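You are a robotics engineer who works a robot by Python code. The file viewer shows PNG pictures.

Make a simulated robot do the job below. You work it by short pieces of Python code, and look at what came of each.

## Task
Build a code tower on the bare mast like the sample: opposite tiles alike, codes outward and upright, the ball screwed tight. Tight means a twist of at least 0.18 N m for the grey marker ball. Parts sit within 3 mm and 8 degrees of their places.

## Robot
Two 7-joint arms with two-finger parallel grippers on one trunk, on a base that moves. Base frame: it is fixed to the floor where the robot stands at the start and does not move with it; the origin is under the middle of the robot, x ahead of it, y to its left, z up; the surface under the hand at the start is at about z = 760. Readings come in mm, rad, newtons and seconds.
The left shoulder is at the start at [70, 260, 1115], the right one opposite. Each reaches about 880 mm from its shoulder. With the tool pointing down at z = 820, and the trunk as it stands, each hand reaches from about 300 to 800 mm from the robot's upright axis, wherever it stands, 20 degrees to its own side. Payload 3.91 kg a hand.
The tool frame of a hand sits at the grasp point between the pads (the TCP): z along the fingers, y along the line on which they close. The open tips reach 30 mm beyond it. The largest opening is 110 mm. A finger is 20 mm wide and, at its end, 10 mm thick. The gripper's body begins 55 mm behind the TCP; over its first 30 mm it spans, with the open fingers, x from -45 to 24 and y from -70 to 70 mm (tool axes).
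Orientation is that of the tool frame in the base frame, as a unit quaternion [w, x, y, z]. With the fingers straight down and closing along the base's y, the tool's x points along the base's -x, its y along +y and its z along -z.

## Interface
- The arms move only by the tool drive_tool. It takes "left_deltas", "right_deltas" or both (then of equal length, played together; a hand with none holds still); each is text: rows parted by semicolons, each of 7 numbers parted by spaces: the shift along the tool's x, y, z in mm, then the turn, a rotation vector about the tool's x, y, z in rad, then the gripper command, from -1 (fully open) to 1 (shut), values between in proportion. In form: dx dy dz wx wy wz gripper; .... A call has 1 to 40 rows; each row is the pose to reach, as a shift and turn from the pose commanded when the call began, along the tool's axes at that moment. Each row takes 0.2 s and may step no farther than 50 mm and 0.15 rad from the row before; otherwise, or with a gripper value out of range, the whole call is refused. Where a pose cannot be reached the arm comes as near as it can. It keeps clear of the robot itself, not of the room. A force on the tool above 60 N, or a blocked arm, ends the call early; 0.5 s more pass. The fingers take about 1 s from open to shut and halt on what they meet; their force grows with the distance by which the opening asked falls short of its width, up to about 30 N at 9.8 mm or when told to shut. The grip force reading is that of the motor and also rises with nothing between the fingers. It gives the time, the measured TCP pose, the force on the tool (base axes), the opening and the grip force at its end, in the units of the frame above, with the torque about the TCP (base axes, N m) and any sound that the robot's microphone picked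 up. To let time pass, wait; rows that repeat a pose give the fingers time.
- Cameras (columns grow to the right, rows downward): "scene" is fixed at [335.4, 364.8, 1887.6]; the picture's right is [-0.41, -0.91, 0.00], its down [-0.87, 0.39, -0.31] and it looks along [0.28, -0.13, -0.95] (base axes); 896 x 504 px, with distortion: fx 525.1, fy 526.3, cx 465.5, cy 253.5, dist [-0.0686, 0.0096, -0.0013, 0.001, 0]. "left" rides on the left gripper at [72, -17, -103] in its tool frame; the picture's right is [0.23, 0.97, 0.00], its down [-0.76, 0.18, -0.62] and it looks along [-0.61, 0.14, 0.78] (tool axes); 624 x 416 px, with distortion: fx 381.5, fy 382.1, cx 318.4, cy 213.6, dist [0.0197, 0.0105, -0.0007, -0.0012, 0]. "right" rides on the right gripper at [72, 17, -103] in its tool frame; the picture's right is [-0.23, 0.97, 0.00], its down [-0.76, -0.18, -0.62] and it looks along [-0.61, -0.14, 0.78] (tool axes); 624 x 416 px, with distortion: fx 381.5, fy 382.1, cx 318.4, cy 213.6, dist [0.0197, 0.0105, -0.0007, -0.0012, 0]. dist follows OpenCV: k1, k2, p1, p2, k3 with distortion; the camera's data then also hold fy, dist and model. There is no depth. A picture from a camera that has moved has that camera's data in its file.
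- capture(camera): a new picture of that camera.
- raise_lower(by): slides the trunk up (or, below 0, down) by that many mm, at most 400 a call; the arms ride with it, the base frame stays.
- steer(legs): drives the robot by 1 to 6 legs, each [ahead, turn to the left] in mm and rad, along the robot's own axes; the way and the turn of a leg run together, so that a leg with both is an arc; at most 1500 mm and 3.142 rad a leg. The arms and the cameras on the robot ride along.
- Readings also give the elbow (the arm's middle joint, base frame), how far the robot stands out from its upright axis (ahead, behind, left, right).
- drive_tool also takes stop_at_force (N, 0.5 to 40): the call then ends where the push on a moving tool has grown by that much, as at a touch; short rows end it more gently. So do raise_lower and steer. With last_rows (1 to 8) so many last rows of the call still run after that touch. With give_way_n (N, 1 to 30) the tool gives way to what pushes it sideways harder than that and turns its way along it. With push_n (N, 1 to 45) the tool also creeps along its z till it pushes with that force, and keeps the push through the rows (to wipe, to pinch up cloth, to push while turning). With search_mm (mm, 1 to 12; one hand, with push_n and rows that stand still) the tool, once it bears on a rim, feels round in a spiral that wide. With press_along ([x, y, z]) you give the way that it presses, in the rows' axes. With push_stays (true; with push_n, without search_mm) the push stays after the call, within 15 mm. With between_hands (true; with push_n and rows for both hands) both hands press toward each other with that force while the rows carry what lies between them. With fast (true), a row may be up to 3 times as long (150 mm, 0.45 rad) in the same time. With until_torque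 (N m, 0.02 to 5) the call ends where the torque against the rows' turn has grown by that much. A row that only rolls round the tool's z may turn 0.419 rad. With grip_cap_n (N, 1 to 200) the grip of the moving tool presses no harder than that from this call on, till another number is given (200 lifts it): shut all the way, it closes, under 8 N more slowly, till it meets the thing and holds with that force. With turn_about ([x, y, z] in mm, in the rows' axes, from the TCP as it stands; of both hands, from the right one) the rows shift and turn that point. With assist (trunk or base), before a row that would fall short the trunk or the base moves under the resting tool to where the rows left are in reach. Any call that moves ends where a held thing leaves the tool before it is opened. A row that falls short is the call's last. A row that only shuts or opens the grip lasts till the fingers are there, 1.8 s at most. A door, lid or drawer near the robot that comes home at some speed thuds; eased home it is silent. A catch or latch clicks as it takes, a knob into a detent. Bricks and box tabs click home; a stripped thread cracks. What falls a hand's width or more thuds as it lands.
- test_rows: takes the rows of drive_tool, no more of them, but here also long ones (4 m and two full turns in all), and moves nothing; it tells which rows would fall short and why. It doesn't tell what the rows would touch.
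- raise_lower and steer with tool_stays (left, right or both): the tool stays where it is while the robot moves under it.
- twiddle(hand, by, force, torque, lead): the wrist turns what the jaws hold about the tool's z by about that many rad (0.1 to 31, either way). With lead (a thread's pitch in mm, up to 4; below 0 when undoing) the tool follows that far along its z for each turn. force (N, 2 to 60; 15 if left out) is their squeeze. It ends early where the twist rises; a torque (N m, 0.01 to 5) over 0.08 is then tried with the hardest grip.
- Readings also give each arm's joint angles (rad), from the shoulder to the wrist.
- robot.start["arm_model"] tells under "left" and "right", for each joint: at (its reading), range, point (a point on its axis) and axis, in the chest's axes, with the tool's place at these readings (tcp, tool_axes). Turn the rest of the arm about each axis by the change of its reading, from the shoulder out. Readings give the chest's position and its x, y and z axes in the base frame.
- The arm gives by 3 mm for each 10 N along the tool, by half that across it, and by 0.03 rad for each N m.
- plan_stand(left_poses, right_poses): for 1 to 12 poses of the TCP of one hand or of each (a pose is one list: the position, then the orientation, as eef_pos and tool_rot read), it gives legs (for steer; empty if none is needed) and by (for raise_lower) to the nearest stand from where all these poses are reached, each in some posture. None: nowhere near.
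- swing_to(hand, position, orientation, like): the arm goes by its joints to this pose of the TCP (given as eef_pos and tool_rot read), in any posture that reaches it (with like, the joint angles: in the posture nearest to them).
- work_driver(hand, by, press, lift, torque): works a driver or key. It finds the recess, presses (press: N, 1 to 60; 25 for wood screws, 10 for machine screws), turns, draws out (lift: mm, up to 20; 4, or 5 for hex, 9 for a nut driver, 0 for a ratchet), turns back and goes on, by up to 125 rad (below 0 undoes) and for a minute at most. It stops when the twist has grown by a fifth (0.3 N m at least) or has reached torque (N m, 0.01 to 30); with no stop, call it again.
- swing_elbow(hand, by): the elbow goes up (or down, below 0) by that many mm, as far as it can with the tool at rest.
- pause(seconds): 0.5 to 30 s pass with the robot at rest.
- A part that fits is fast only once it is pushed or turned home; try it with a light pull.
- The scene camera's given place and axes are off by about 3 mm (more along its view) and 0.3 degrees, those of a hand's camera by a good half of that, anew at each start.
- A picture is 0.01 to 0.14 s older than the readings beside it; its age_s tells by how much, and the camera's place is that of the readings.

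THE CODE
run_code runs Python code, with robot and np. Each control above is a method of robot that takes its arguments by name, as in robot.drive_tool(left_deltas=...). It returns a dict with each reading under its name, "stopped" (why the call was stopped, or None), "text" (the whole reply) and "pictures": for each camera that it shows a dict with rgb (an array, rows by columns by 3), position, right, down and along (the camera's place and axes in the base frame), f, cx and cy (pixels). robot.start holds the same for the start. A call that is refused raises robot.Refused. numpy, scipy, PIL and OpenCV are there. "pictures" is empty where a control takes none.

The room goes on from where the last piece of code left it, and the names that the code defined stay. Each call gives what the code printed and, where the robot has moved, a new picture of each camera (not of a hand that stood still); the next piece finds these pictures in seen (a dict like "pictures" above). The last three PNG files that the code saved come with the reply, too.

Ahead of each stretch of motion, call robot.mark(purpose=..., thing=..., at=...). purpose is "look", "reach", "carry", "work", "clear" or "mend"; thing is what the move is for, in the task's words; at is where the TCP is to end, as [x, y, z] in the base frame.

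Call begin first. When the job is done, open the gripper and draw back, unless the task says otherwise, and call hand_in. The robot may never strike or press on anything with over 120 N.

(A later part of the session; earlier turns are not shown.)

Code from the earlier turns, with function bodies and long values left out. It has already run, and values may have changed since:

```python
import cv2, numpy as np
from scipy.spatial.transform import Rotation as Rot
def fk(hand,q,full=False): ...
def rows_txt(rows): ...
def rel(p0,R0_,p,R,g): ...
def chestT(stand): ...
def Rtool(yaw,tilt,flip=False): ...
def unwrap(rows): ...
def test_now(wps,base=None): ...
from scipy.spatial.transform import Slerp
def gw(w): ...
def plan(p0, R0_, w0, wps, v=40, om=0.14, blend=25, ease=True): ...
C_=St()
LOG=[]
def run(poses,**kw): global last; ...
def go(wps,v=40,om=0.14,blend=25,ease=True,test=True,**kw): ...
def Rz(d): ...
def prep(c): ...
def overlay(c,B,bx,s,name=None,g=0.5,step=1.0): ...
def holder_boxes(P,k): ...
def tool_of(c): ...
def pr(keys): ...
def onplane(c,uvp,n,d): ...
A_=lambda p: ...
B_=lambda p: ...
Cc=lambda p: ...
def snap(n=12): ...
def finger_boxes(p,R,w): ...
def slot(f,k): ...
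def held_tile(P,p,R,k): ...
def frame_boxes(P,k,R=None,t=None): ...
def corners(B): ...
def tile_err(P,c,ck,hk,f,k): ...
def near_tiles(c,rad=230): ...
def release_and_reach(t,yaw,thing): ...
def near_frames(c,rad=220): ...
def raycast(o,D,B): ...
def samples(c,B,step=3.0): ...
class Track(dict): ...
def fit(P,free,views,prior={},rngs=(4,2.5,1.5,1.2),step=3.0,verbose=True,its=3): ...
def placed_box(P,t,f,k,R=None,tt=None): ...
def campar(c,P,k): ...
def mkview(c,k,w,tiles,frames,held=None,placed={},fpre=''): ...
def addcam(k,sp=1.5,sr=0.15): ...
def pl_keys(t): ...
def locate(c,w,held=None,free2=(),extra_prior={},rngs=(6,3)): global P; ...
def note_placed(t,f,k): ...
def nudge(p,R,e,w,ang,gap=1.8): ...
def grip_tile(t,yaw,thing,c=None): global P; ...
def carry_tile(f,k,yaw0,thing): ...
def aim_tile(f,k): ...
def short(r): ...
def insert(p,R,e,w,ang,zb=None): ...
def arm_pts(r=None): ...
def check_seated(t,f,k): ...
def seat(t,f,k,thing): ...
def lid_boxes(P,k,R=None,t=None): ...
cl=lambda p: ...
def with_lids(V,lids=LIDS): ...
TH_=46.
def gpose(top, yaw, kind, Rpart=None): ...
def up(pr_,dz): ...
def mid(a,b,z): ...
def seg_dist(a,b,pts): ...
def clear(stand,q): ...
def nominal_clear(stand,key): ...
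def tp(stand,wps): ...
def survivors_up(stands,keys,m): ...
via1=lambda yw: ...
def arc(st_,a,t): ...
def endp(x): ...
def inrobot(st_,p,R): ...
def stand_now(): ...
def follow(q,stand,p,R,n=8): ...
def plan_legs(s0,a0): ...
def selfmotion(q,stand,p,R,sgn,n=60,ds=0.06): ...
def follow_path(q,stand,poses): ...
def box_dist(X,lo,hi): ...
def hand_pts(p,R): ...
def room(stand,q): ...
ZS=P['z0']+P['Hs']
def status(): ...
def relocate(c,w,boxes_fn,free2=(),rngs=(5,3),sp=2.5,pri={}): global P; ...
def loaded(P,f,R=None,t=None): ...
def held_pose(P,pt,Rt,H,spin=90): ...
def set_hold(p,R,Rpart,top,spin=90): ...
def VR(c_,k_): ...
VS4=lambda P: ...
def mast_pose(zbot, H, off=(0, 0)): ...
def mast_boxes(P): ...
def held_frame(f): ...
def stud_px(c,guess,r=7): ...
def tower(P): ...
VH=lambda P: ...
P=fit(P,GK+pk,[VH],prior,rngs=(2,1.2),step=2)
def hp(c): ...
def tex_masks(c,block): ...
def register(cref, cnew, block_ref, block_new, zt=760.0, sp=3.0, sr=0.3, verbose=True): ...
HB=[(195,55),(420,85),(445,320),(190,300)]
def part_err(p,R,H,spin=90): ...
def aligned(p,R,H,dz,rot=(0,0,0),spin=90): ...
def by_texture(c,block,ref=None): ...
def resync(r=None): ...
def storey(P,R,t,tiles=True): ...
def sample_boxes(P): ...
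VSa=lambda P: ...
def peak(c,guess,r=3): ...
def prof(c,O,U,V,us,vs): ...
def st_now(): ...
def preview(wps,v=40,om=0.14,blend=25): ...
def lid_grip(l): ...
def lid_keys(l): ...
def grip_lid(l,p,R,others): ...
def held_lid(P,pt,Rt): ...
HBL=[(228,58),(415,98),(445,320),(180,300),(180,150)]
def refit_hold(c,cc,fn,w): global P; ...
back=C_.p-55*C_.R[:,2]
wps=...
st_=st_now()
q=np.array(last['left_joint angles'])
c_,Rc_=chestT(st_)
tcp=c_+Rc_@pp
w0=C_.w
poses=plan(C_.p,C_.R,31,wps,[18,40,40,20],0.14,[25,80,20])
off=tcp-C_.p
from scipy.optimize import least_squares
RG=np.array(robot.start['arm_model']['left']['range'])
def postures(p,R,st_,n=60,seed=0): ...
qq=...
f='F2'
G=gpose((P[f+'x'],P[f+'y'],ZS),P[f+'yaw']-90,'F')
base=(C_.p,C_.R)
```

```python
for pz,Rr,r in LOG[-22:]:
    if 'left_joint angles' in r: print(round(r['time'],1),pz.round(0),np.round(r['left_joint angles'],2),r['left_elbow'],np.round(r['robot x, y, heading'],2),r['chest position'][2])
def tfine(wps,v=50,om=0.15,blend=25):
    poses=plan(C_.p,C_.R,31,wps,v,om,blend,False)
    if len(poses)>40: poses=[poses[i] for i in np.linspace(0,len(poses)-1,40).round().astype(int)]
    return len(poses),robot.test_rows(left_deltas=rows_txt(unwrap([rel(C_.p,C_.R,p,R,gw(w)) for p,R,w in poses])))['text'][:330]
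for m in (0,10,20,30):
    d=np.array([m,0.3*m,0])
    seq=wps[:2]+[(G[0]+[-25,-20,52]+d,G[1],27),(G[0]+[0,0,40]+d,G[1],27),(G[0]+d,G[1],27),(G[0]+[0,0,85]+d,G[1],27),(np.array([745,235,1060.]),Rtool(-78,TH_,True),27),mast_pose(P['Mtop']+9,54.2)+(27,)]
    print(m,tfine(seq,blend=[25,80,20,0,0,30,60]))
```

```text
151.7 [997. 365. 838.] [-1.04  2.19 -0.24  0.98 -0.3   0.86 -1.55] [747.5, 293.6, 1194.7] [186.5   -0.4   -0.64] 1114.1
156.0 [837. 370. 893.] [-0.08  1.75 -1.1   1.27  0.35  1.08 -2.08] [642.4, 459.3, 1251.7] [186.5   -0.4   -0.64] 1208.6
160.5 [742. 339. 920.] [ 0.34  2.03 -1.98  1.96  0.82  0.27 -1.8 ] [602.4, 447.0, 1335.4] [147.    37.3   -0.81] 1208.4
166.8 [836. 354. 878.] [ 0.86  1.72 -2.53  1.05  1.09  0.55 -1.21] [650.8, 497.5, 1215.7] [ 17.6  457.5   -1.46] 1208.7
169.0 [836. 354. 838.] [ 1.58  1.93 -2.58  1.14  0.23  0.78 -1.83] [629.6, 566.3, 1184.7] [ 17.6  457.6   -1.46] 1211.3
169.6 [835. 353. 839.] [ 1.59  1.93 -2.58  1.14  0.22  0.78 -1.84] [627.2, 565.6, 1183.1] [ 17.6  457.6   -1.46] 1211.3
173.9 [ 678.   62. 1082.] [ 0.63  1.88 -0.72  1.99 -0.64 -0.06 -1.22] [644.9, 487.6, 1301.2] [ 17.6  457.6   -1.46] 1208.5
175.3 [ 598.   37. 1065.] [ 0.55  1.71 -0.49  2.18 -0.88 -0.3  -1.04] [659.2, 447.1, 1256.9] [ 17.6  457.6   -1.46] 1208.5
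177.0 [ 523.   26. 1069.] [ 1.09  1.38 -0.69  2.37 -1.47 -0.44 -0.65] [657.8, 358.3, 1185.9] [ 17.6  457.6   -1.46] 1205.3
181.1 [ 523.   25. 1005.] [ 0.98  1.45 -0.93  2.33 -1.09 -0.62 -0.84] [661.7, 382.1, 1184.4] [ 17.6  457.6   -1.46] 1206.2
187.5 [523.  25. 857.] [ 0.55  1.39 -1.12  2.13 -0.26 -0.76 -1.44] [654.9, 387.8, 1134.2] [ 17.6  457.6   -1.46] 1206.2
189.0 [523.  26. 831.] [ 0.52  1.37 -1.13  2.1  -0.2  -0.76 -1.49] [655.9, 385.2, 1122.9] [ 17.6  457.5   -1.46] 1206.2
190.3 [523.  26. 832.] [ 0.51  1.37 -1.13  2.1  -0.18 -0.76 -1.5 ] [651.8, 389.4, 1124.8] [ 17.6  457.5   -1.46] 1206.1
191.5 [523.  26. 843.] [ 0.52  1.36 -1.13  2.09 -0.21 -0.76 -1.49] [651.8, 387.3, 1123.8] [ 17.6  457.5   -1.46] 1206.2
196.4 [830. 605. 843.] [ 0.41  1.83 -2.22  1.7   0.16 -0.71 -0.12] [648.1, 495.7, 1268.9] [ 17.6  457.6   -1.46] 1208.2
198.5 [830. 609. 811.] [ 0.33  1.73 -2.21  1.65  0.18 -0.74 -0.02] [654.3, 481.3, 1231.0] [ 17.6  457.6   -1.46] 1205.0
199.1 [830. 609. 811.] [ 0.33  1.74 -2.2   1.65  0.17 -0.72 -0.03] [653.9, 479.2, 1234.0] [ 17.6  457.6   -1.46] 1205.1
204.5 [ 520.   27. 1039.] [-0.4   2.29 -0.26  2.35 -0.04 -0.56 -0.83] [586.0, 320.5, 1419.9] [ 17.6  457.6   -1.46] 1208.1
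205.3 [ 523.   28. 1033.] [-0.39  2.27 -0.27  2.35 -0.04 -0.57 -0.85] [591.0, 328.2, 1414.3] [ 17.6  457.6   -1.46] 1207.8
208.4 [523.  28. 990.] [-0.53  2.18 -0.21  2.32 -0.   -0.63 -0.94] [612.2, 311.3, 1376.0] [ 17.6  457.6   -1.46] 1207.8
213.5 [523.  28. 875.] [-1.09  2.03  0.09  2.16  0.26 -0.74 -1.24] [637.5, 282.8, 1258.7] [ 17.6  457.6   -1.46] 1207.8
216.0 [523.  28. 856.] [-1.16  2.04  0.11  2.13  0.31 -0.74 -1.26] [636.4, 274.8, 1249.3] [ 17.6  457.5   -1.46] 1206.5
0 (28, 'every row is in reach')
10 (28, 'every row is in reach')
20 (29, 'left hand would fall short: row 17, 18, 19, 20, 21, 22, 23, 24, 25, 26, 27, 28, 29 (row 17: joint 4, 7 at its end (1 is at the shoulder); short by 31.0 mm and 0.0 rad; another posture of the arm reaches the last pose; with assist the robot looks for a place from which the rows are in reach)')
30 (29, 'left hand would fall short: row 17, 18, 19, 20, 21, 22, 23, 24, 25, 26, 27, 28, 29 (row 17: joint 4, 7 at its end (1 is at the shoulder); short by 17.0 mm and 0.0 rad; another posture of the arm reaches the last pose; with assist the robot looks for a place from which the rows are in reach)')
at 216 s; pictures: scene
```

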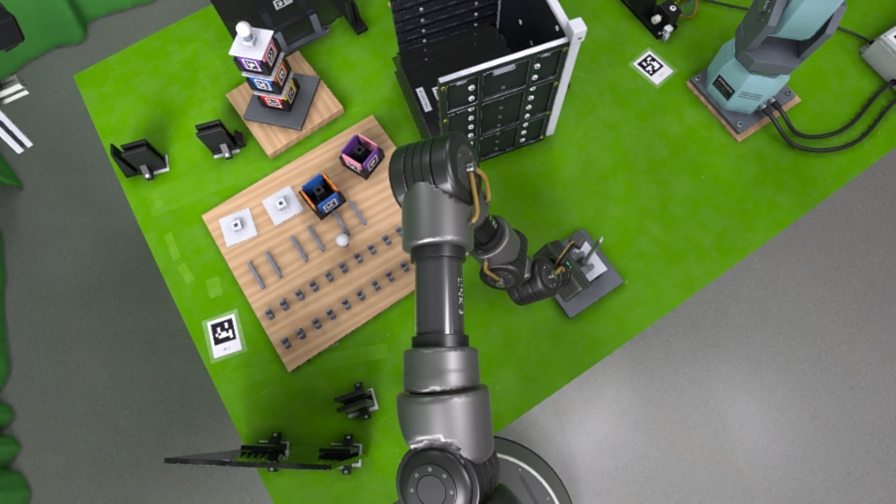

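```python
D=np.array([0,0,90.])
st_lo=(st_[0],st_[1],st_[2],st_[3]-90)
for m in (0,20,40):
    d=np.array([m,0.3*m,0])
    seq=[wps[0],(np.array([690,260,950.]),Rtool(-76,TH_,True),27),(G[0]+[0,0,40]+d+D,G[1],27),(G[0]+d+D,G[1],27),(G[0]+[0,0,85]+d+D,G[1],27),(np.array([745,235,1060.])+D,Rtool(-78,TH_,True),27),(mast_pose(P['Mtop']+9,54.2)[0]+D,mast_pose(P['Mtop']+9,54.2)[1],27),(mast_pose(845,54.2)[0]+D,mast_pose(P['Mtop']+9,54.2)[1],27)]
    print(m,tfine(seq,blend=[25,80,0,0,30,60,0]))
Q=postures(G[0]+off,G[1],st_lo,70);print(f,len(Q))
for qq in Q[np.argsort(Q[:,2])][::2]:
    _,_,pts,_=fk('left',qq,True);print(qq.round(2),(c_-D+Rc_@pts[3]).round(0),room(st_lo,qq).round(0))
```

```text
0 (31, 'every row is in reach')
20 (32, 'every row is in reach')
40 (33, 'every row is in reach')
F2 24
[ 1.34  2.02 -2.56  0.89  0.65  0.84 -1.28] [ 615.  598. 1125.] [261. 417.  57. 808.]
[ 1.34  2.04 -2.5   0.92  0.54  0.86 -1.36] [ 612.  602. 1127.] [261. 417.  55. 808.]
[ 1.37  2.09 -2.34  0.98  0.25  0.89 -1.59] [ 604.  615. 1128.] [261. 417.  50. 808.]
[ 2.02  1.83 -2.25  0.1  -1.33  1.03 -3.  ] [ 648.  508. 1067.] [261. 396.  81. 808.]
[-1.1   1.18 -0.33  0.19  1.34  0.87 -0.54] [ 615.  571. 1021.] [261. 412.  57. 808.]
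[-1.    1.16 -0.31  0.12  1.33  0.99 -0.54] [ 612.  566. 1005.] [261. 411.  59. 808.]
[ 2.31  1.78  0.38  0.04  1.31 -1.27  0.15] [ 641.  535. 1078.] [261. 405.  74. 808.]
[-1.14  1.3   0.94  0.12 -1.33  1.   -3.  ] [ 647.  511. 1069.] [261. 398.  80. 808.]
[ 0.02  1.12  2.03  0.69  1.06 -2.    0.52] [634. 459. 977.] [261. 367.  92. 808.]
[-0.01  1.16  2.06  0.61  1.15 -1.98  0.42] [638. 464. 989.] [261. 371.  90. 808.]
[-0.06  1.22  2.15  0.48  1.26 -1.91  0.3 ] [ 644.  472. 1011.] [261. 377.  89. 808.]
[ 0.25  1.04  2.3   0.98 -0.15 -1.99  1.48] [623. 423. 946.] [261. 345. 101. 808.]
at 216 s; pictures: scene
```

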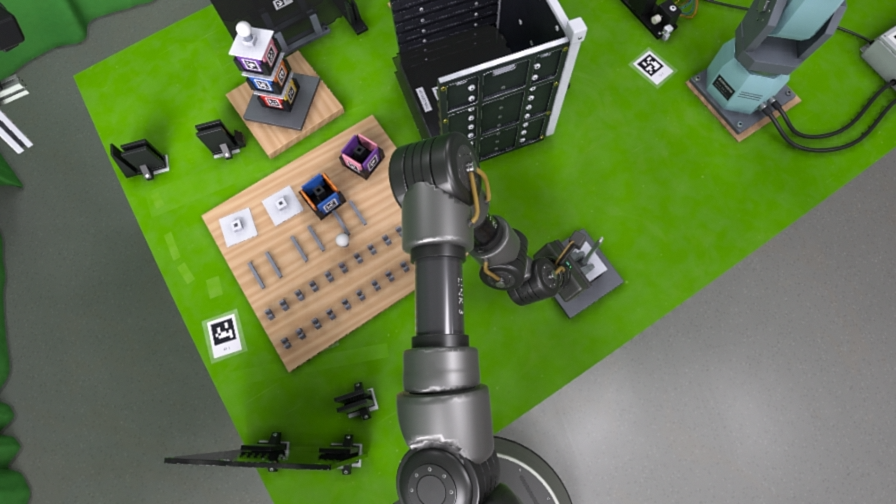

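```python
robot.mark(purpose='clear',thing='lid',at=back.tolist())
run([(C_.p,C_.R,31)])
robot.mark(purpose='reach',thing='frame',at=(G[0]+[0,0,40]).tolist())
wps=[(back,C_.R,31),(np.array([690,260,945.]),Rtool(-76,TH_,True),27),(G[0]+[0,0,100],G[1],27)]
r=go(wps,v=[18,40,40],om=0.14,blend=[25,80]);status()
if not r['stopped']:
    last=robot.raise_lower(by=-60);C_.p=C_.p-[0,0,60];print(short(last));status()
```

```text
t 216.8 p [520.1  30.2 862.8] F [-0.3, -0.3, -0.1] w 31.3 stop None | cmd [523.   27.5 863.7] []
t 221.9 p [907.6 482.8 937.8] F [0.2, -0.5, 0.0] w 27.4 stop None | cmd [910.3 478.6 938.3] []
  q [ 1.28  2.01 -2.57  0.89  0.74  0.83 -1.2 ] elbow [616.6, 593.6, 1224.5] room chassis/mast/panel/zmin [262. 448. 116. 910.]
t 223.2 p [907.1 482.5 878.2] F [-0.2, -0.1, 0.3] w 27.4 stop None
  q [ 1.29  2.02 -2.56  0.89  0.73  0.83 -1.21] elbow [613.7, 597.3, 1161.6] room chassis/mast/panel/zmin [264. 427.  74. 851.]
at 223 s; pictures: scene, right, left
```

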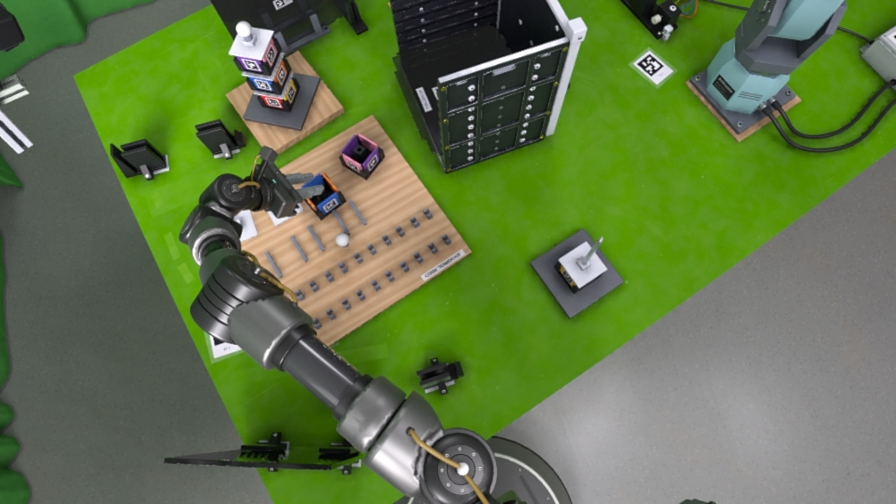

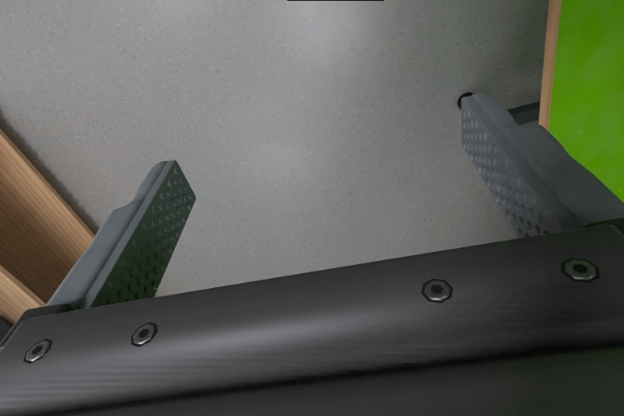

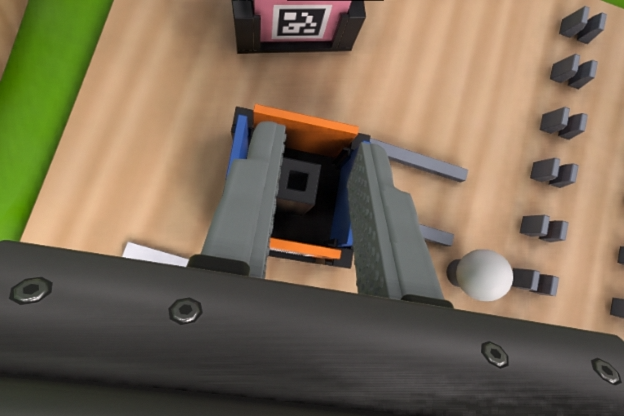

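```python
c=snap(16);f='F2'
k,V,p,R=relocate(c,27.4,lambda P,pt,Rt:loaded(P,'F2')+loaded(P,'F3'),[],rngs=(8,5,3),sp=4)
overlay(*V(P),(170,0,450,290),3,'a.png',0.6)
print([P[f+a] for a in('x','y','yaw')])
```

```text
fit n/px [(632, 0.24)]
  c63 tool [906.03 479.53 881.  ] vs cmd [-4.26  0.97  2.69] [0.29 0.03 0.09]
[np.float64(914.1650506287042), np.float64(465.5250352346773), np.float64(16.583228023822823)]
at 223 s; pictures: a.png
```

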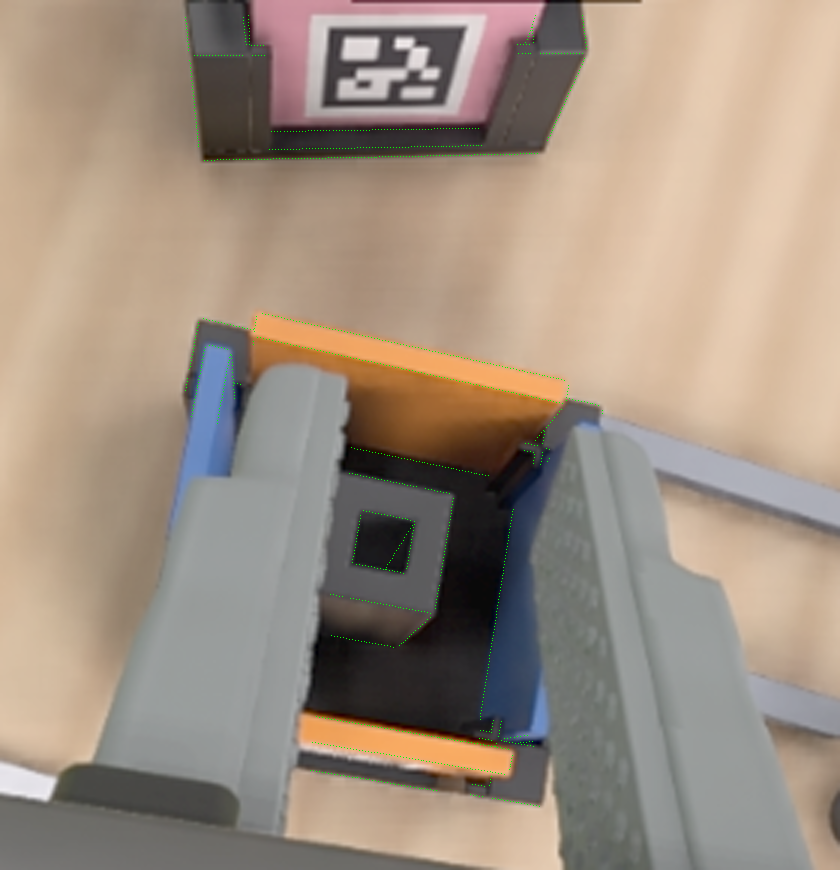

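```python
def pick_frame(f,p,R,others):
    G=gpose((P[f+'x'],P[f+'y'],ZS),P[f+'yaw']-90,'F')
    C_.p=p.copy();C_.R=Slerp([0,1],Rot.from_matrix([C_.R,R]))(0.7).as_matrix()
    robot.mark(purpose='reach',thing='frame',at=G[0].tolist())
    r=go([(G[0]+[0,0,26],G[1],27),(G[0],G[1],27)],v=[9,8],blend=5,stop_at_force=6);status()
    return r,G
r,G=pick_frame('F2',p,R,None)
if not r['stopped']:
    c=snap(8);k,V,p,R=relocate(c,27.4,lambda P,pt,Rt:loaded(P,'F2')+loaded(P,'F3'),[],rngs=(5,3),sp=2.5)
    overlay(*V(P),(150,0,480,300),3,'a.png',0.6);print(p-G[0])
```

```text
t 225.6 p [910.5 481.4 834.9] F [0.1, -0.1, 0.7] w 27.4 stop None | cmd [910.3 478.6 838.3] []
  q [ 1.52  2.03 -2.58  0.86  0.42  0.89 -1.48] elbow [612.2, 603.0, 1129.5] room chassis/mast/panel/zmin [263. 427.  63. 808.]
  fit n/px [(774, 0.24)]
  c64 tool [909.83 478.46 837.76] vs cmd [-0.45 -0.1  -0.55] [ 0.21 -0.01 -0.12]
[-0.449 -0.098 -0.545]
at 226 s; pictures: scene, left, a.png
```

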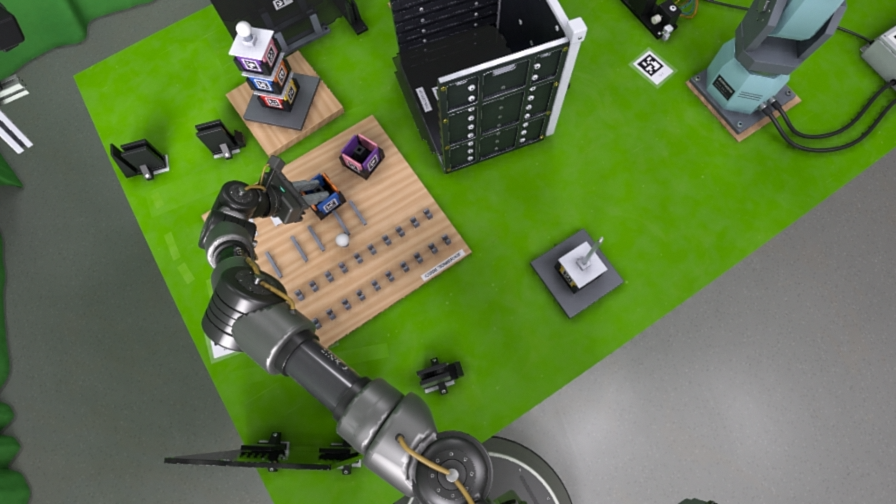

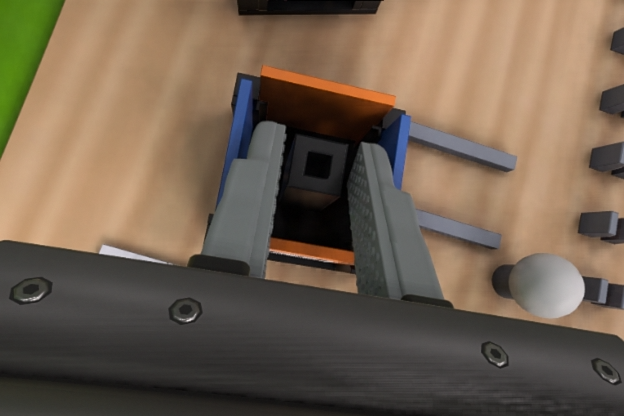

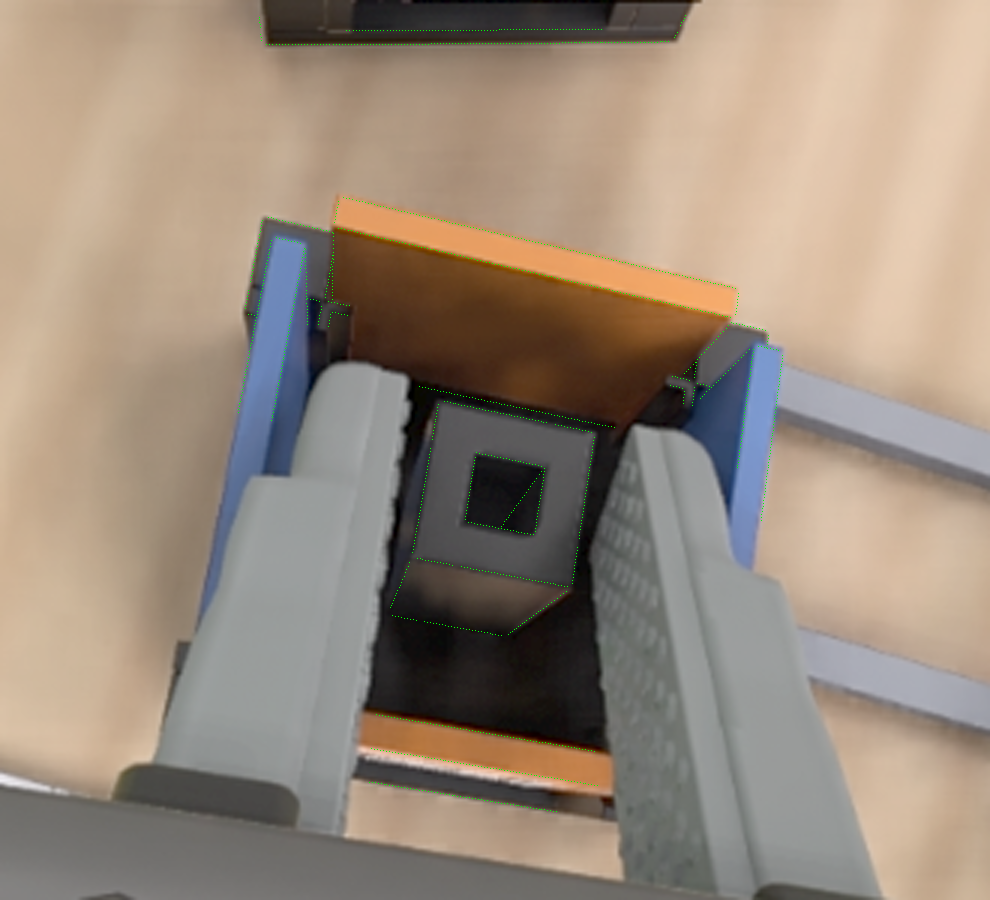

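```python
run([(C_.p,C_.R,0)])
c=snap(16);fk_=[f+'x',f+'y',f+'yaw']
k,V,p,R=relocate(c,19.5,lambda P,pt,Rt:loaded(P,'F2')+loaded(P,'F3'),fk_,pri={a:(P[a],1.0) for a in fk_});pr(fk_)
set_hold(p,R,Rz(P[f+'yaw']),np.array([P[f+'x'],P[f+'y'],ZS]));C_.p=p.copy();H=P['Hs']
overlay(*V(P),(150,0,480,300),3,'a.png',0.6)
M_=mast_pose(P['Mtop']+9,H);print(M_[0])
wps=[(C_.p+[0,0,85],C_.R,0),(np.array([745,235,1055.]),Rtool(-78,TH_,True),0),(M_[0]+[45,40,6],M_[1],0),(M_[0],M_[1],0)]
preview(wps,v=[18,36,36,16],om=0.12,blend=[40,80,30])
```

```text
t 226.4 p [910.7 481.6 834.6] F [-1.2, -0.2, -0.5] w 19.1 stop None | cmd [910.3 478.6 838.3] []
  fit n/px [(702, 0.24)]
  c65 tool [910.56 478.97 837.4 ] vs cmd [ 0.27  0.41 -0.91] [ 0.23  0.01 -0.08]
{'F2x': 914.59, 'F2y': 465.89, 'F2yaw': 16.63}
{'gx': 13.73, 'gy': 0.14, 'gz': -10.04, 'gyaw': 0.13, 'grx': -0.05, 'gry': -0.22}
[ 522.994   26.6   1071.011]
  rows 26 room [ 83.  52.  64. 816.] sv 0.194 end q [-0.23  2.68 -0.49  2.33  0.19 -0.29 -0.65] min [-0.23  2.04 -2.55  0.88  0.19 -0.29 -1.46] max [ 1.48  2.68 -0.49  2.33  0.55  0.89 -0.65] [ 477.  328. 1464.]
   every row is in reach
at 226 s; pictures: scene, left, a.png
```

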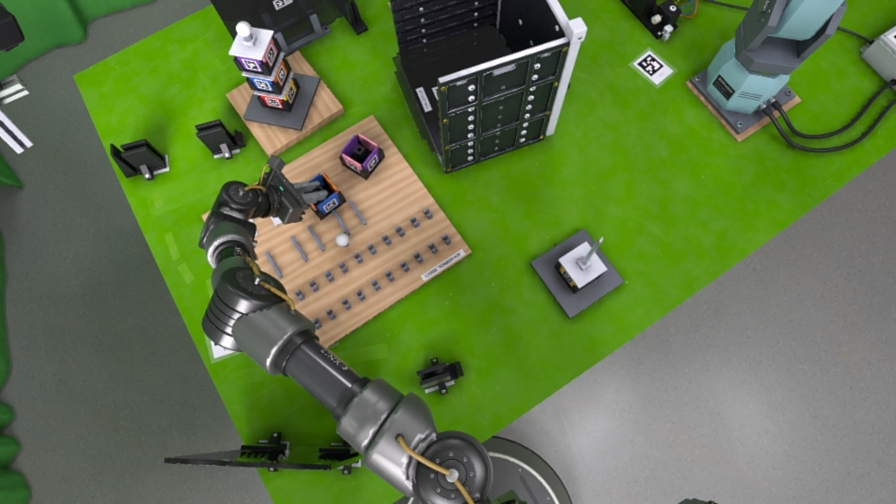

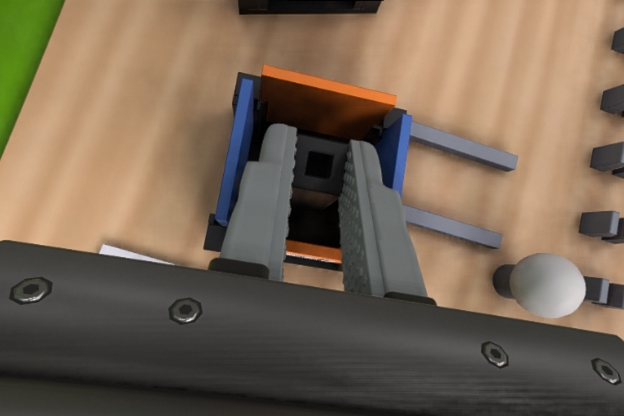

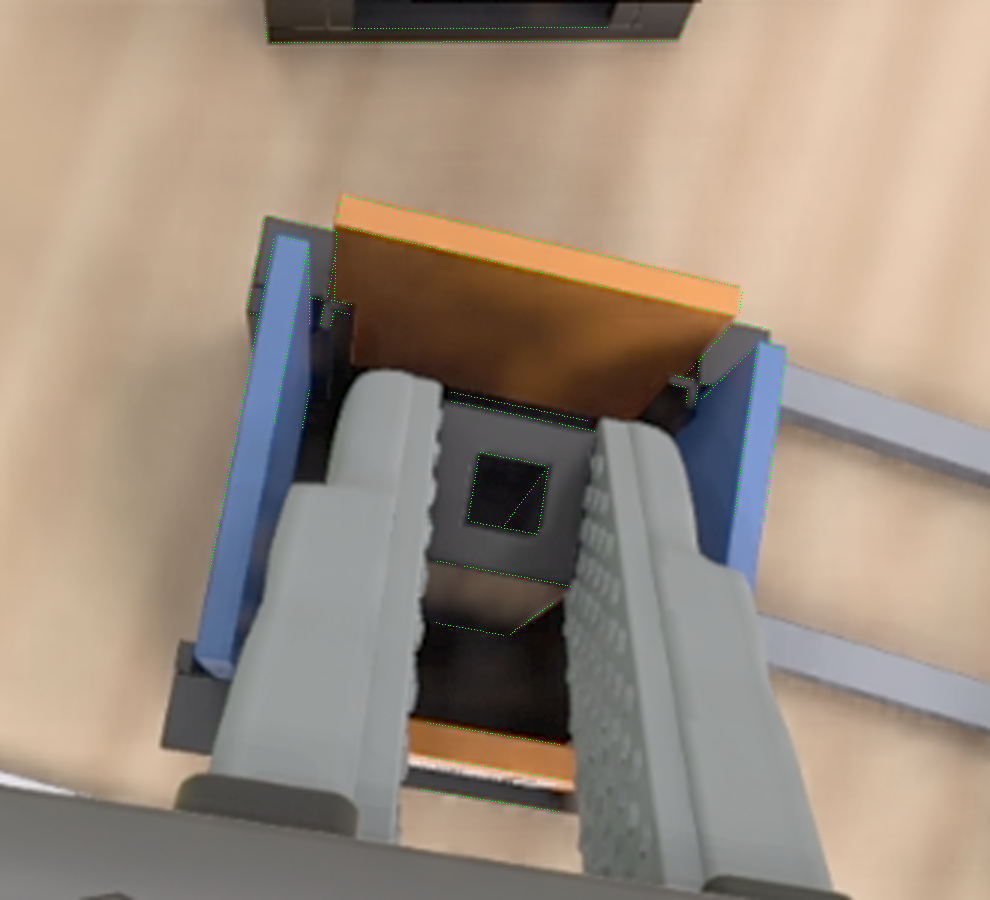

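```python
OFFM=np.array([-2.7,3.0,0.0])
def mast_bias(): return OFFM-(np.array(last['left_eef_pos'])-C_.p)
b=mast_bias();print(b)
wps=[(C_.p+[0,0,85],C_.R,0),(np.array([745,235,1055.]),Rtool(-78,TH_,True),0),(M_[0]+b+[45,40,8],M_[1],0),(M_[0]+b,M_[1],0)]
poses=plan(C_.p,C_.R,0,wps,[18,36,36,16],0.12,[40,80,30])+[(M_[0]+b-[0,0,d],M_[1],0) for d in range(20,175,15)]
t=robot.test_rows(left_deltas=rows_txt(unwrap([rel(C_.p,C_.R,p_,R_,gw(w)) for p_,R_,w in poses])))['text'];print(len(poses),t[:300])
assert 'every row is in reach' in t
robot.mark(purpose='carry',thing='frame',at=[523,27,912])
r=go(wps,v=[18,36,36,16],om=0.12,blend=[40,80,30]);C_.p=C_.p-b;status()
```

```text
[-2.844  0.372  2.802]
37 every row is in reach
t 232.1 p [ 521.    29.5 1073.3] F [0.2, -0.1, -1.7] w 19.1 stop None | cmd [ 520.1   27.  1073.8] []
  q [-0.08  2.33 -0.17  2.33 -0.37 -0.28 -0.63] elbow [564.0, 388.0, 1400.1] room chassis/mast/panel/zmin [ 263.   57.  132. 1045.]
at 232 s; pictures: scene, left
```

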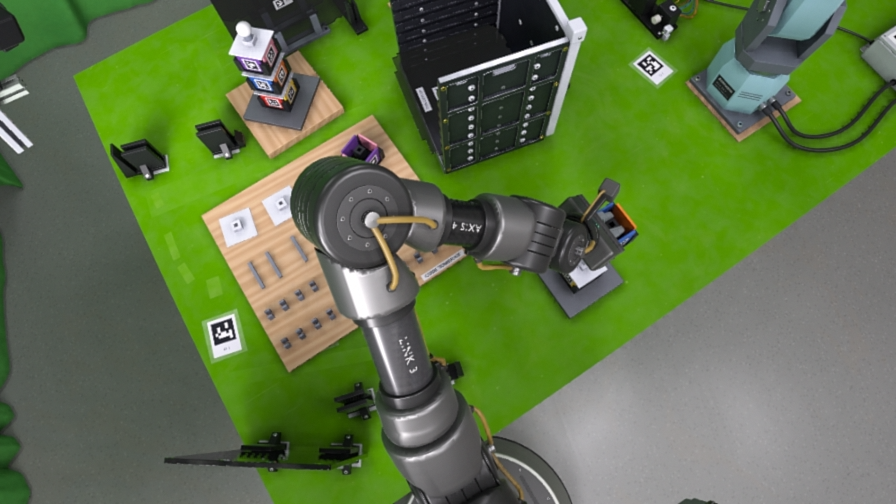

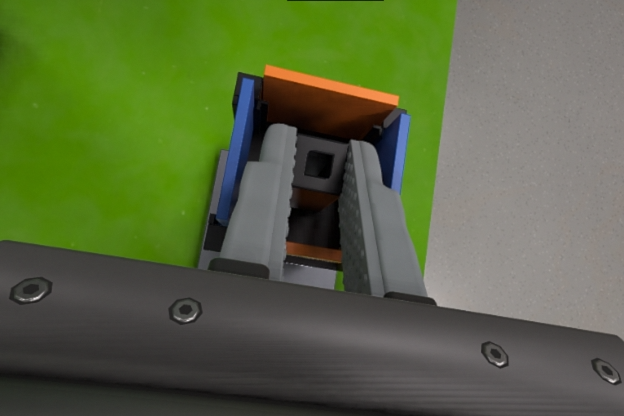

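```python
print(HB,HBL)
c=snap(24);cc,p,R=by_texture(c,HB if isinstance(HB,list) and isinstance(HB[0],(list,np.ndarray)) and np.ndim(HB[0])==2 else [HB])
refit_hold(c,cc,held_frame('F2'),19.1)
e,rot=part_err(p,R,H,90);print(e,rot)
c['gam']=0.7;overlay(dict(cc,rgb=c['rgb']),held_frame('F2')(P,p,R)+finger_boxes(p,R,19.1)+mast_boxes(P),(170,40,450,310),3,'a.png',0.7)
```

```text
[(195, 55), (420, 85), (445, 320), (190, 300)] [(228, 58), (415, 98), (445, 320), (180, 300), (180, 150)]
  reg [6966 6656] res 0.43 dx [ 1.22 -1.45  2.11  0.13  0.23 -0.06] sd [0.16 0.14 0.16 0.01 0.01 0.01]
  tool [ 523.7    25.45 1073.11] vs cmd [ 0.7  -1.15  2.1 ] [ 0.13  0.23 -0.06] reading [521.0, 29.5, 1073.3]
  fit n/px [(506, 0.15)]
{'gx': 13.85, 'gy': -0.23, 'gz': -9.88, 'gyaw': -0.04, 'grx': 0.26, 'gry': -0.19}
[ 0.374 -1.112 11.225] [ 0.213 -0.072 -0.224]
at 232 s; pictures: a.png
```

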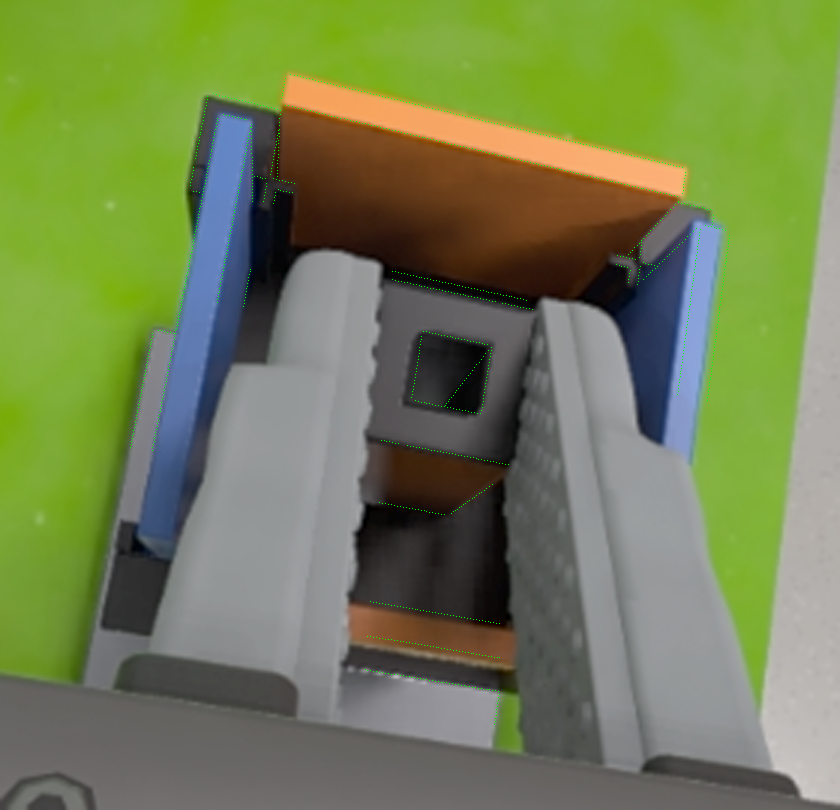

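```python
pa,Ra=aligned(p,R,H,0,-rot*0.7,90);print(pa)
C_.p,C_.R=p.copy(),R.copy()
ps=[(pa+[0,0,d],Ra,0) for d in [8,5,3]+list(np.arange(0.5,-45,-3.5))]
r=run(ps,stop_at_force=4);print(r['stopped']);status()
```

```text
[ 523.344   26.721 1061.855]
t 235.7 p [ 521.2   29.9 1021. ] F [-1.1, 0.4, 0.7] w 19.1 stop None | cmd [ 523.3   26.7 1020.4] []
None
  q [-0.21  2.24 -0.16  2.36 -0.34 -0.44 -0.7 ] elbow [591.2, 368.2, 1365.3] room chassis/mast/panel/zmin [264.  20. 132. 993.]
at 236 s; pictures: scene, left
```

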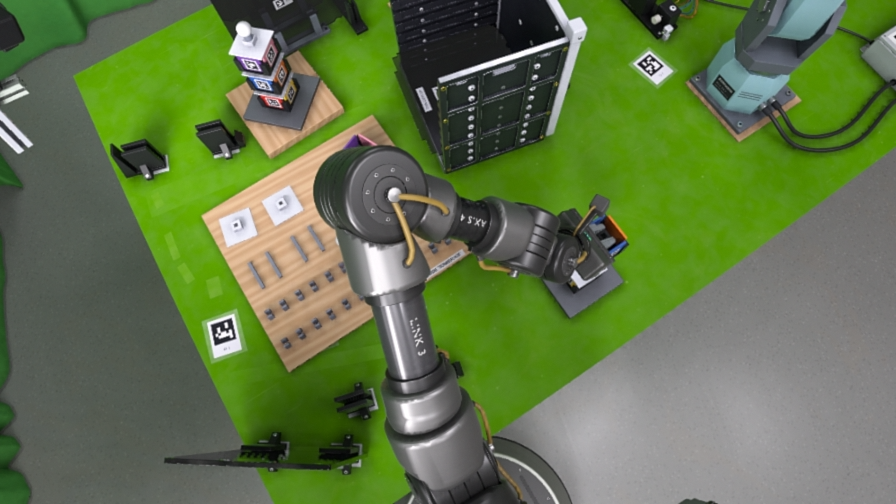

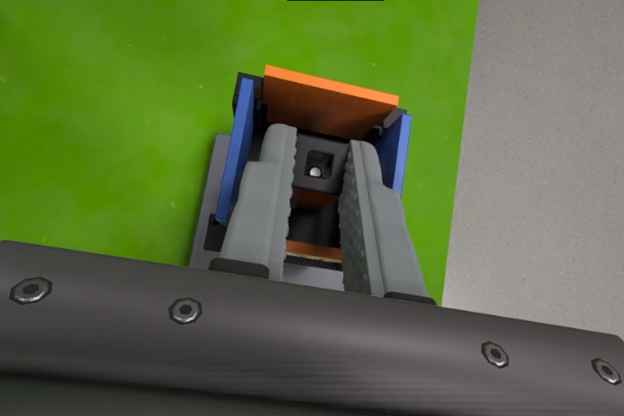

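```python
def slide(zend,slow=9):
    p0=C_.p.copy();Ra=C_.R
    if p0[2]-5>zend+slow:
        zs=np.linspace(p0[2],zend+slow,int(np.ceil((p0[2]-zend-slow)/5))+1)[1:]
        r=run([(np.array([p0[0],p0[1],z]),Ra,0) for z in zs],stop_at_force=12,give_way_n=3);status()
        if r['stopped']: return r
    p1=C_.p.copy()
    r=run([(p1-[0,0,d],Ra,0) for d in np.arange(2,p1[2]-zend+8,1.5)],stop_at_force=4);status();return r
r=slide(910.5);print(r['left_contact_force'],r['left_wrist_torque'])
```

```text
t 240.3 p [520.8  29.5 918.6] F [-1.9, 0.4, -1.1] w 19.1 stop None | cmd [523.3  26.7 919.5] []
  q [-0.55  2.02 -0.04  2.31 -0.22 -0.66 -0.94] elbow [638.3, 335.5, 1271.4] room chassis/mast/panel/zmin [224.  19. 132. 892.]
t 242.4 p [520.6  29.4 910.5] F [0.0, -0.3, 0.3] w 19.1 stop stopped in row 8 (left hand): the force on the tool changed by as much as was asked; the commanded pose now lies on the row's line, as far along as the tool got | cmd [523.3  26.7 904. ] ["stopped in row 8 (left hand): the force on the tool changed by as much as was asked; the commanded pose now lies on the row's line, as far along as the tool got"]
  q [-0.59  2.   -0.02  2.3  -0.2  -0.68 -0.97] elbow [635.9, 334.3, 1261.7] room chassis/mast/panel/zmin [219.  19. 132. 883.]
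[0.0, -0.3, 0.3] [-0.05, -0.04, -0.02]
at 242 s; pictures: scene, left
```

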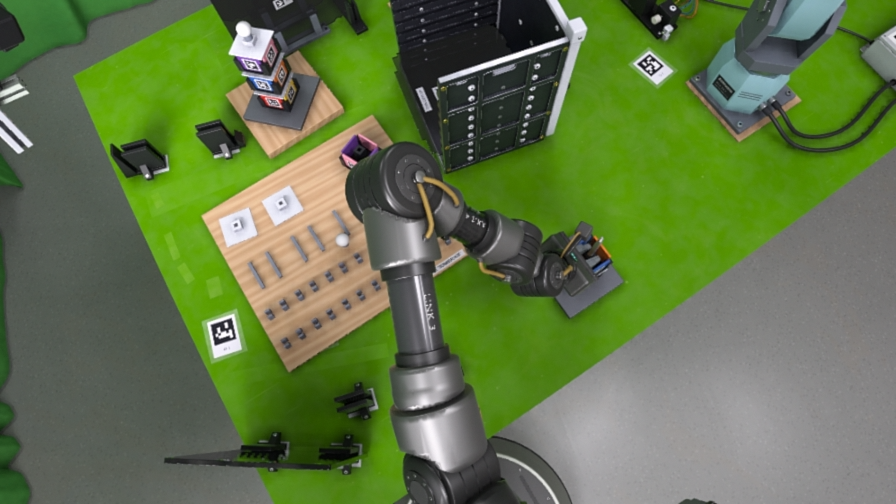

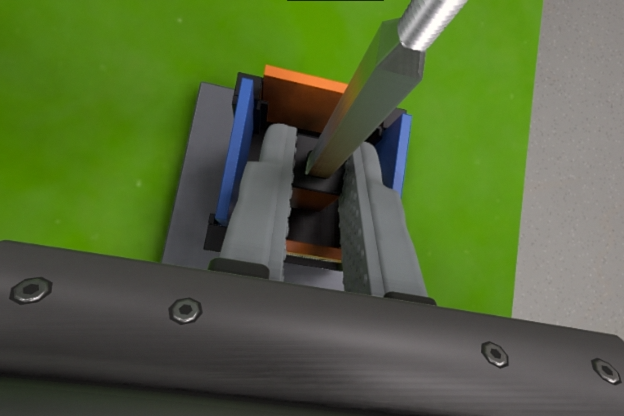

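```python
resync();print(C_.p)
GL,_,_=lid_grip('L2');print(GL[0])
back=C_.p-55*C_.R[:,2]
w0=C_.w;C_.w=27
wps=[(back,C_.R,27),(np.array([650,195,960.]),Rtool(-64,TH_,True),31),(np.array([810,430,915.]),Rtool(-18,TH_,True),31),(GL[0]+[-12,-14,46],GL[1],31),(GL[0]+[0,0,32],GL[1],31)]
preview(wps,v=[18,40,40,40,18],om=0.14,blend=[25,80,80,15]);C_.w=w0
```

```text
[523.344  26.721 911.1  ]
[926.1   557.333 805.312]
  rows 22 room [142.  19. 102. 809.] sv 0.179 end q [ 0.65  1.98 -2.08  1.49 -0.01 -0.39 -0.22] min [-0.54  1.98 -2.08  1.49 -0.29 -0.67 -1.15] max [ 0.65  2.28 -0.05  2.45  0.2  -0.39 -0.22] [ 631.  537. 1238.]
   every row is in reach
at 242 s; pictures: scene
```

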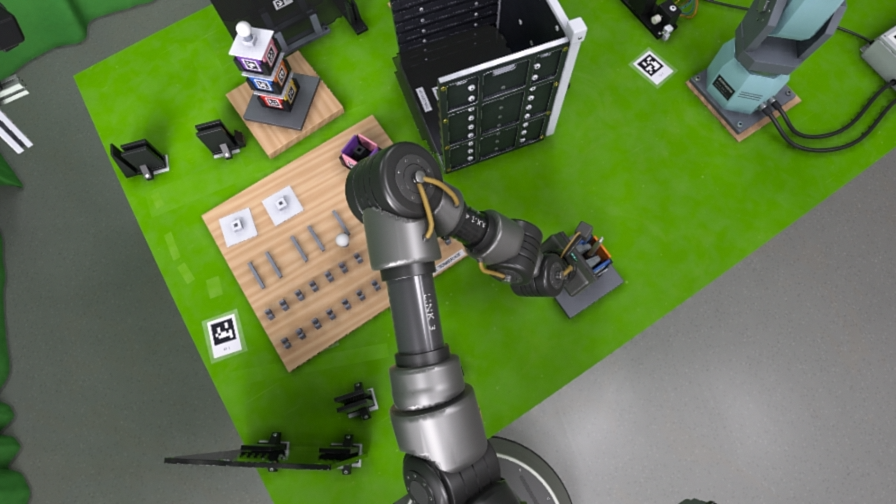

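```python
robot.mark(purpose='clear',thing='frame',at=back.tolist())
run([(C_.p,C_.R,27)])
robot.mark(purpose='reach',thing='lid',at=(GL[0]+[0,0,32]).tolist())
r=go(wps,v=[18,40,40,40,18],om=0.14,blend=[25,80,80,15]);status()
c=snap(16)
k,V,p,R=relocate(c,31.3,lambda P,pt,Rt:lid_boxes(P,'L2')+lid_boxes(P,'L1'),[],rngs=(10,6,3),sp=4)
overlay(*V(P),(20,20,480,300),2,'a.png',1.0)
```

```text
t 243.2 p [520.9  29.3 910.2] F [-0.3, 0.2, 0.2] w 27.0 stop None | cmd [523.3  26.7 911.1] []
t 248.0 p [921.7 560.5 835.1] F [-1.1, -0.1, 0.7] w 31.0 stop None | cmd [926.1 557.3 837.3] []
  q [ 0.61  1.96 -2.09  1.49  0.02 -0.4  -0.19] elbow [632.6, 528.5, 1236.4] room chassis/mast/panel/zmin [291. 424. 104. 808.]
  fit n/px [(712, 0.36)]
  c66 tool [924.18 559.12 839.67] vs cmd [-1.92  1.79  2.36] [ 0.08 -0.05 -0.28]
at 248 s; pictures: scene, left, a.png
```

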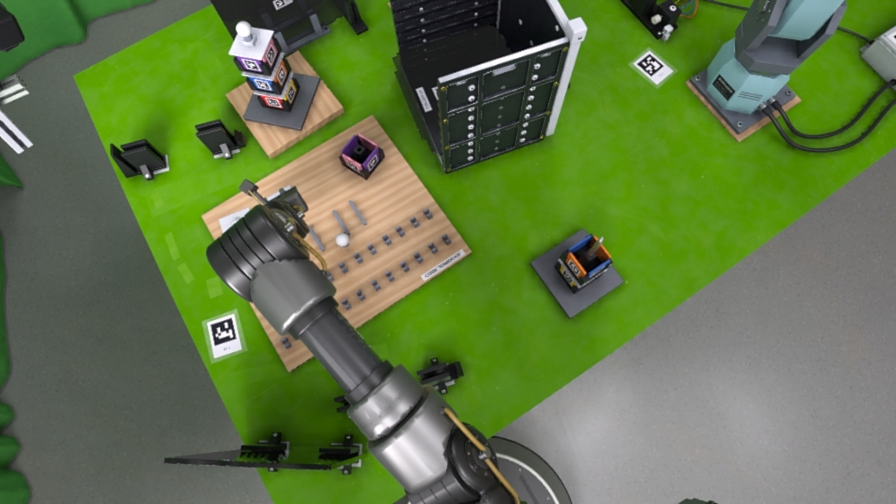

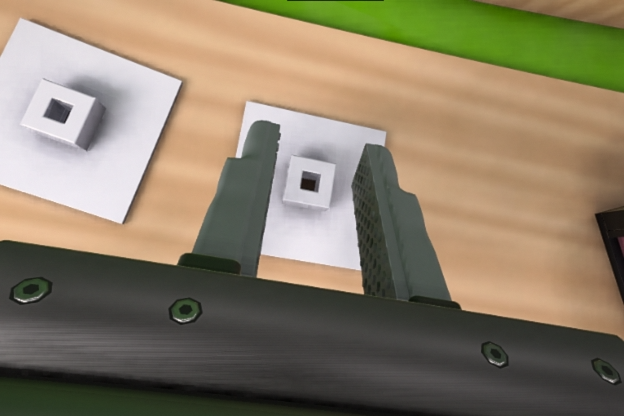

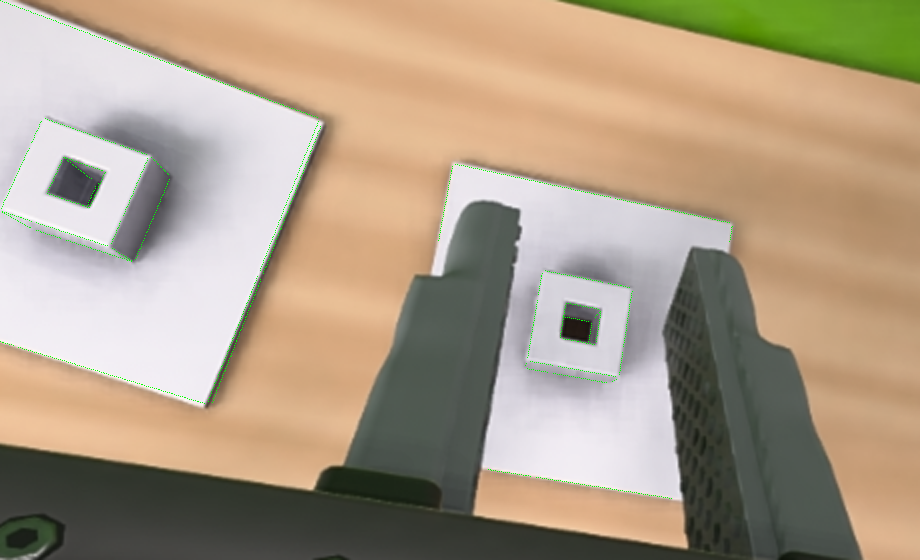

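```python
fk_=['L2x','L2y','L2yaw','L1x','L1y','L1yaw']
k,V,p,R=relocate(c,31,lambda P,pt,Rt:lid_boxes(P,'L2')+lid_boxes(P,'L1'),fk_,rngs=(5,3),sp=4,pri={a:(P[a],0.7) for a in fk_});pr(fk_)
grip_lid('L2',p,R,lambda P:lid_boxes(P,'L1'));status();H=P['LH']
```

```text
fit n/px [(421, 0.09)]
  c67 tool [924.84 554.66 838.8 ] vs cmd [-1.26 -2.67  1.49] [-0.32 -0.08 -0.08]
{'L2x': 940.33, 'L2y': 559.68, 'L2yaw': 8.99, 'L1x': 932.74, 'L1y': 671.95, 'L1yaw': -0.29}
t 250.0 p [926.1 563.7 810. ] F [-0.3, 0.2, 1.7] w 31.0 stop stopped in row 7 (left hand): the force on the tool changed by as much as was asked; the commanded pose now lies on the row's line, as far along as the tool got | cmd [925.9 557.4 805.3] ["stopped in row 7 (left hand): the force on the tool changed by as much as was asked; the commanded pose now lies on the row's line, as far along as the tool got"]
Traceback (most recent call last):
  File "code122", line 3, in <module>
    grip_lid('L2',p,R,lambda P:lid_boxes(P,'L1'));status();H=P['LH']
    ~~~~~~~~^^^^^^^^^^^^^^^^^^^^^^^^^^^^^^^^^^^^^
  File "code97", line 8, in grip_lid
    assert not r['stopped']
           ^^^^^^^^^^^^^^^^
AssertionError
at 250 s; pictures: scene, left
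```

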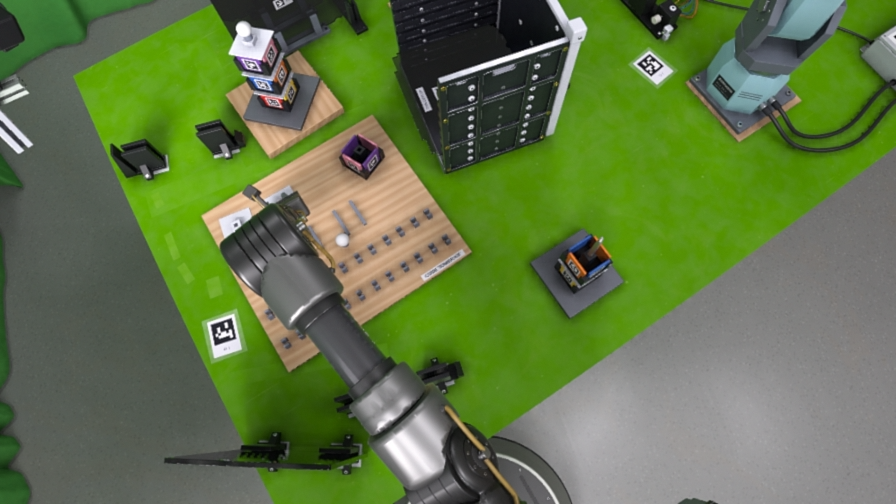

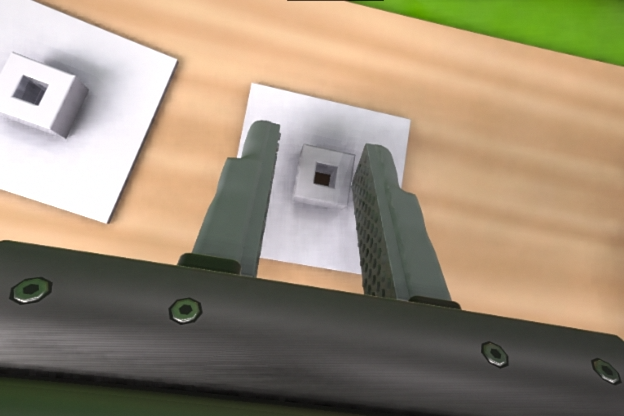

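```python
P['L1yaw']=0.65;P['L1x']=932.62;P['L1y']=671.81
C_.p=np.array([928.0,561.8,813.5])
c=snap(16)
k,V,p,R=relocate(c,31,lambda P,pt,Rt:lid_boxes(P,'L2')+lid_boxes(P,'L1'),[],rngs=(12,8,5,3),sp=5)
overlay(*V(P),(0,0,460,300),2,'a.png',1.0);print(lid_grip('L2')[0][0],last['left_eef_pos'])
```

```text
fit n/px [(773, 0.43)]
  c68 tool [925.65 562.49 814.31] vs cmd [-2.35  0.69  0.81] [ 0.07  0.16 -0.13]
[925.909 557.399 805.312] [926.1, 563.7, 810.0]
at 250 s; pictures: a.png
```

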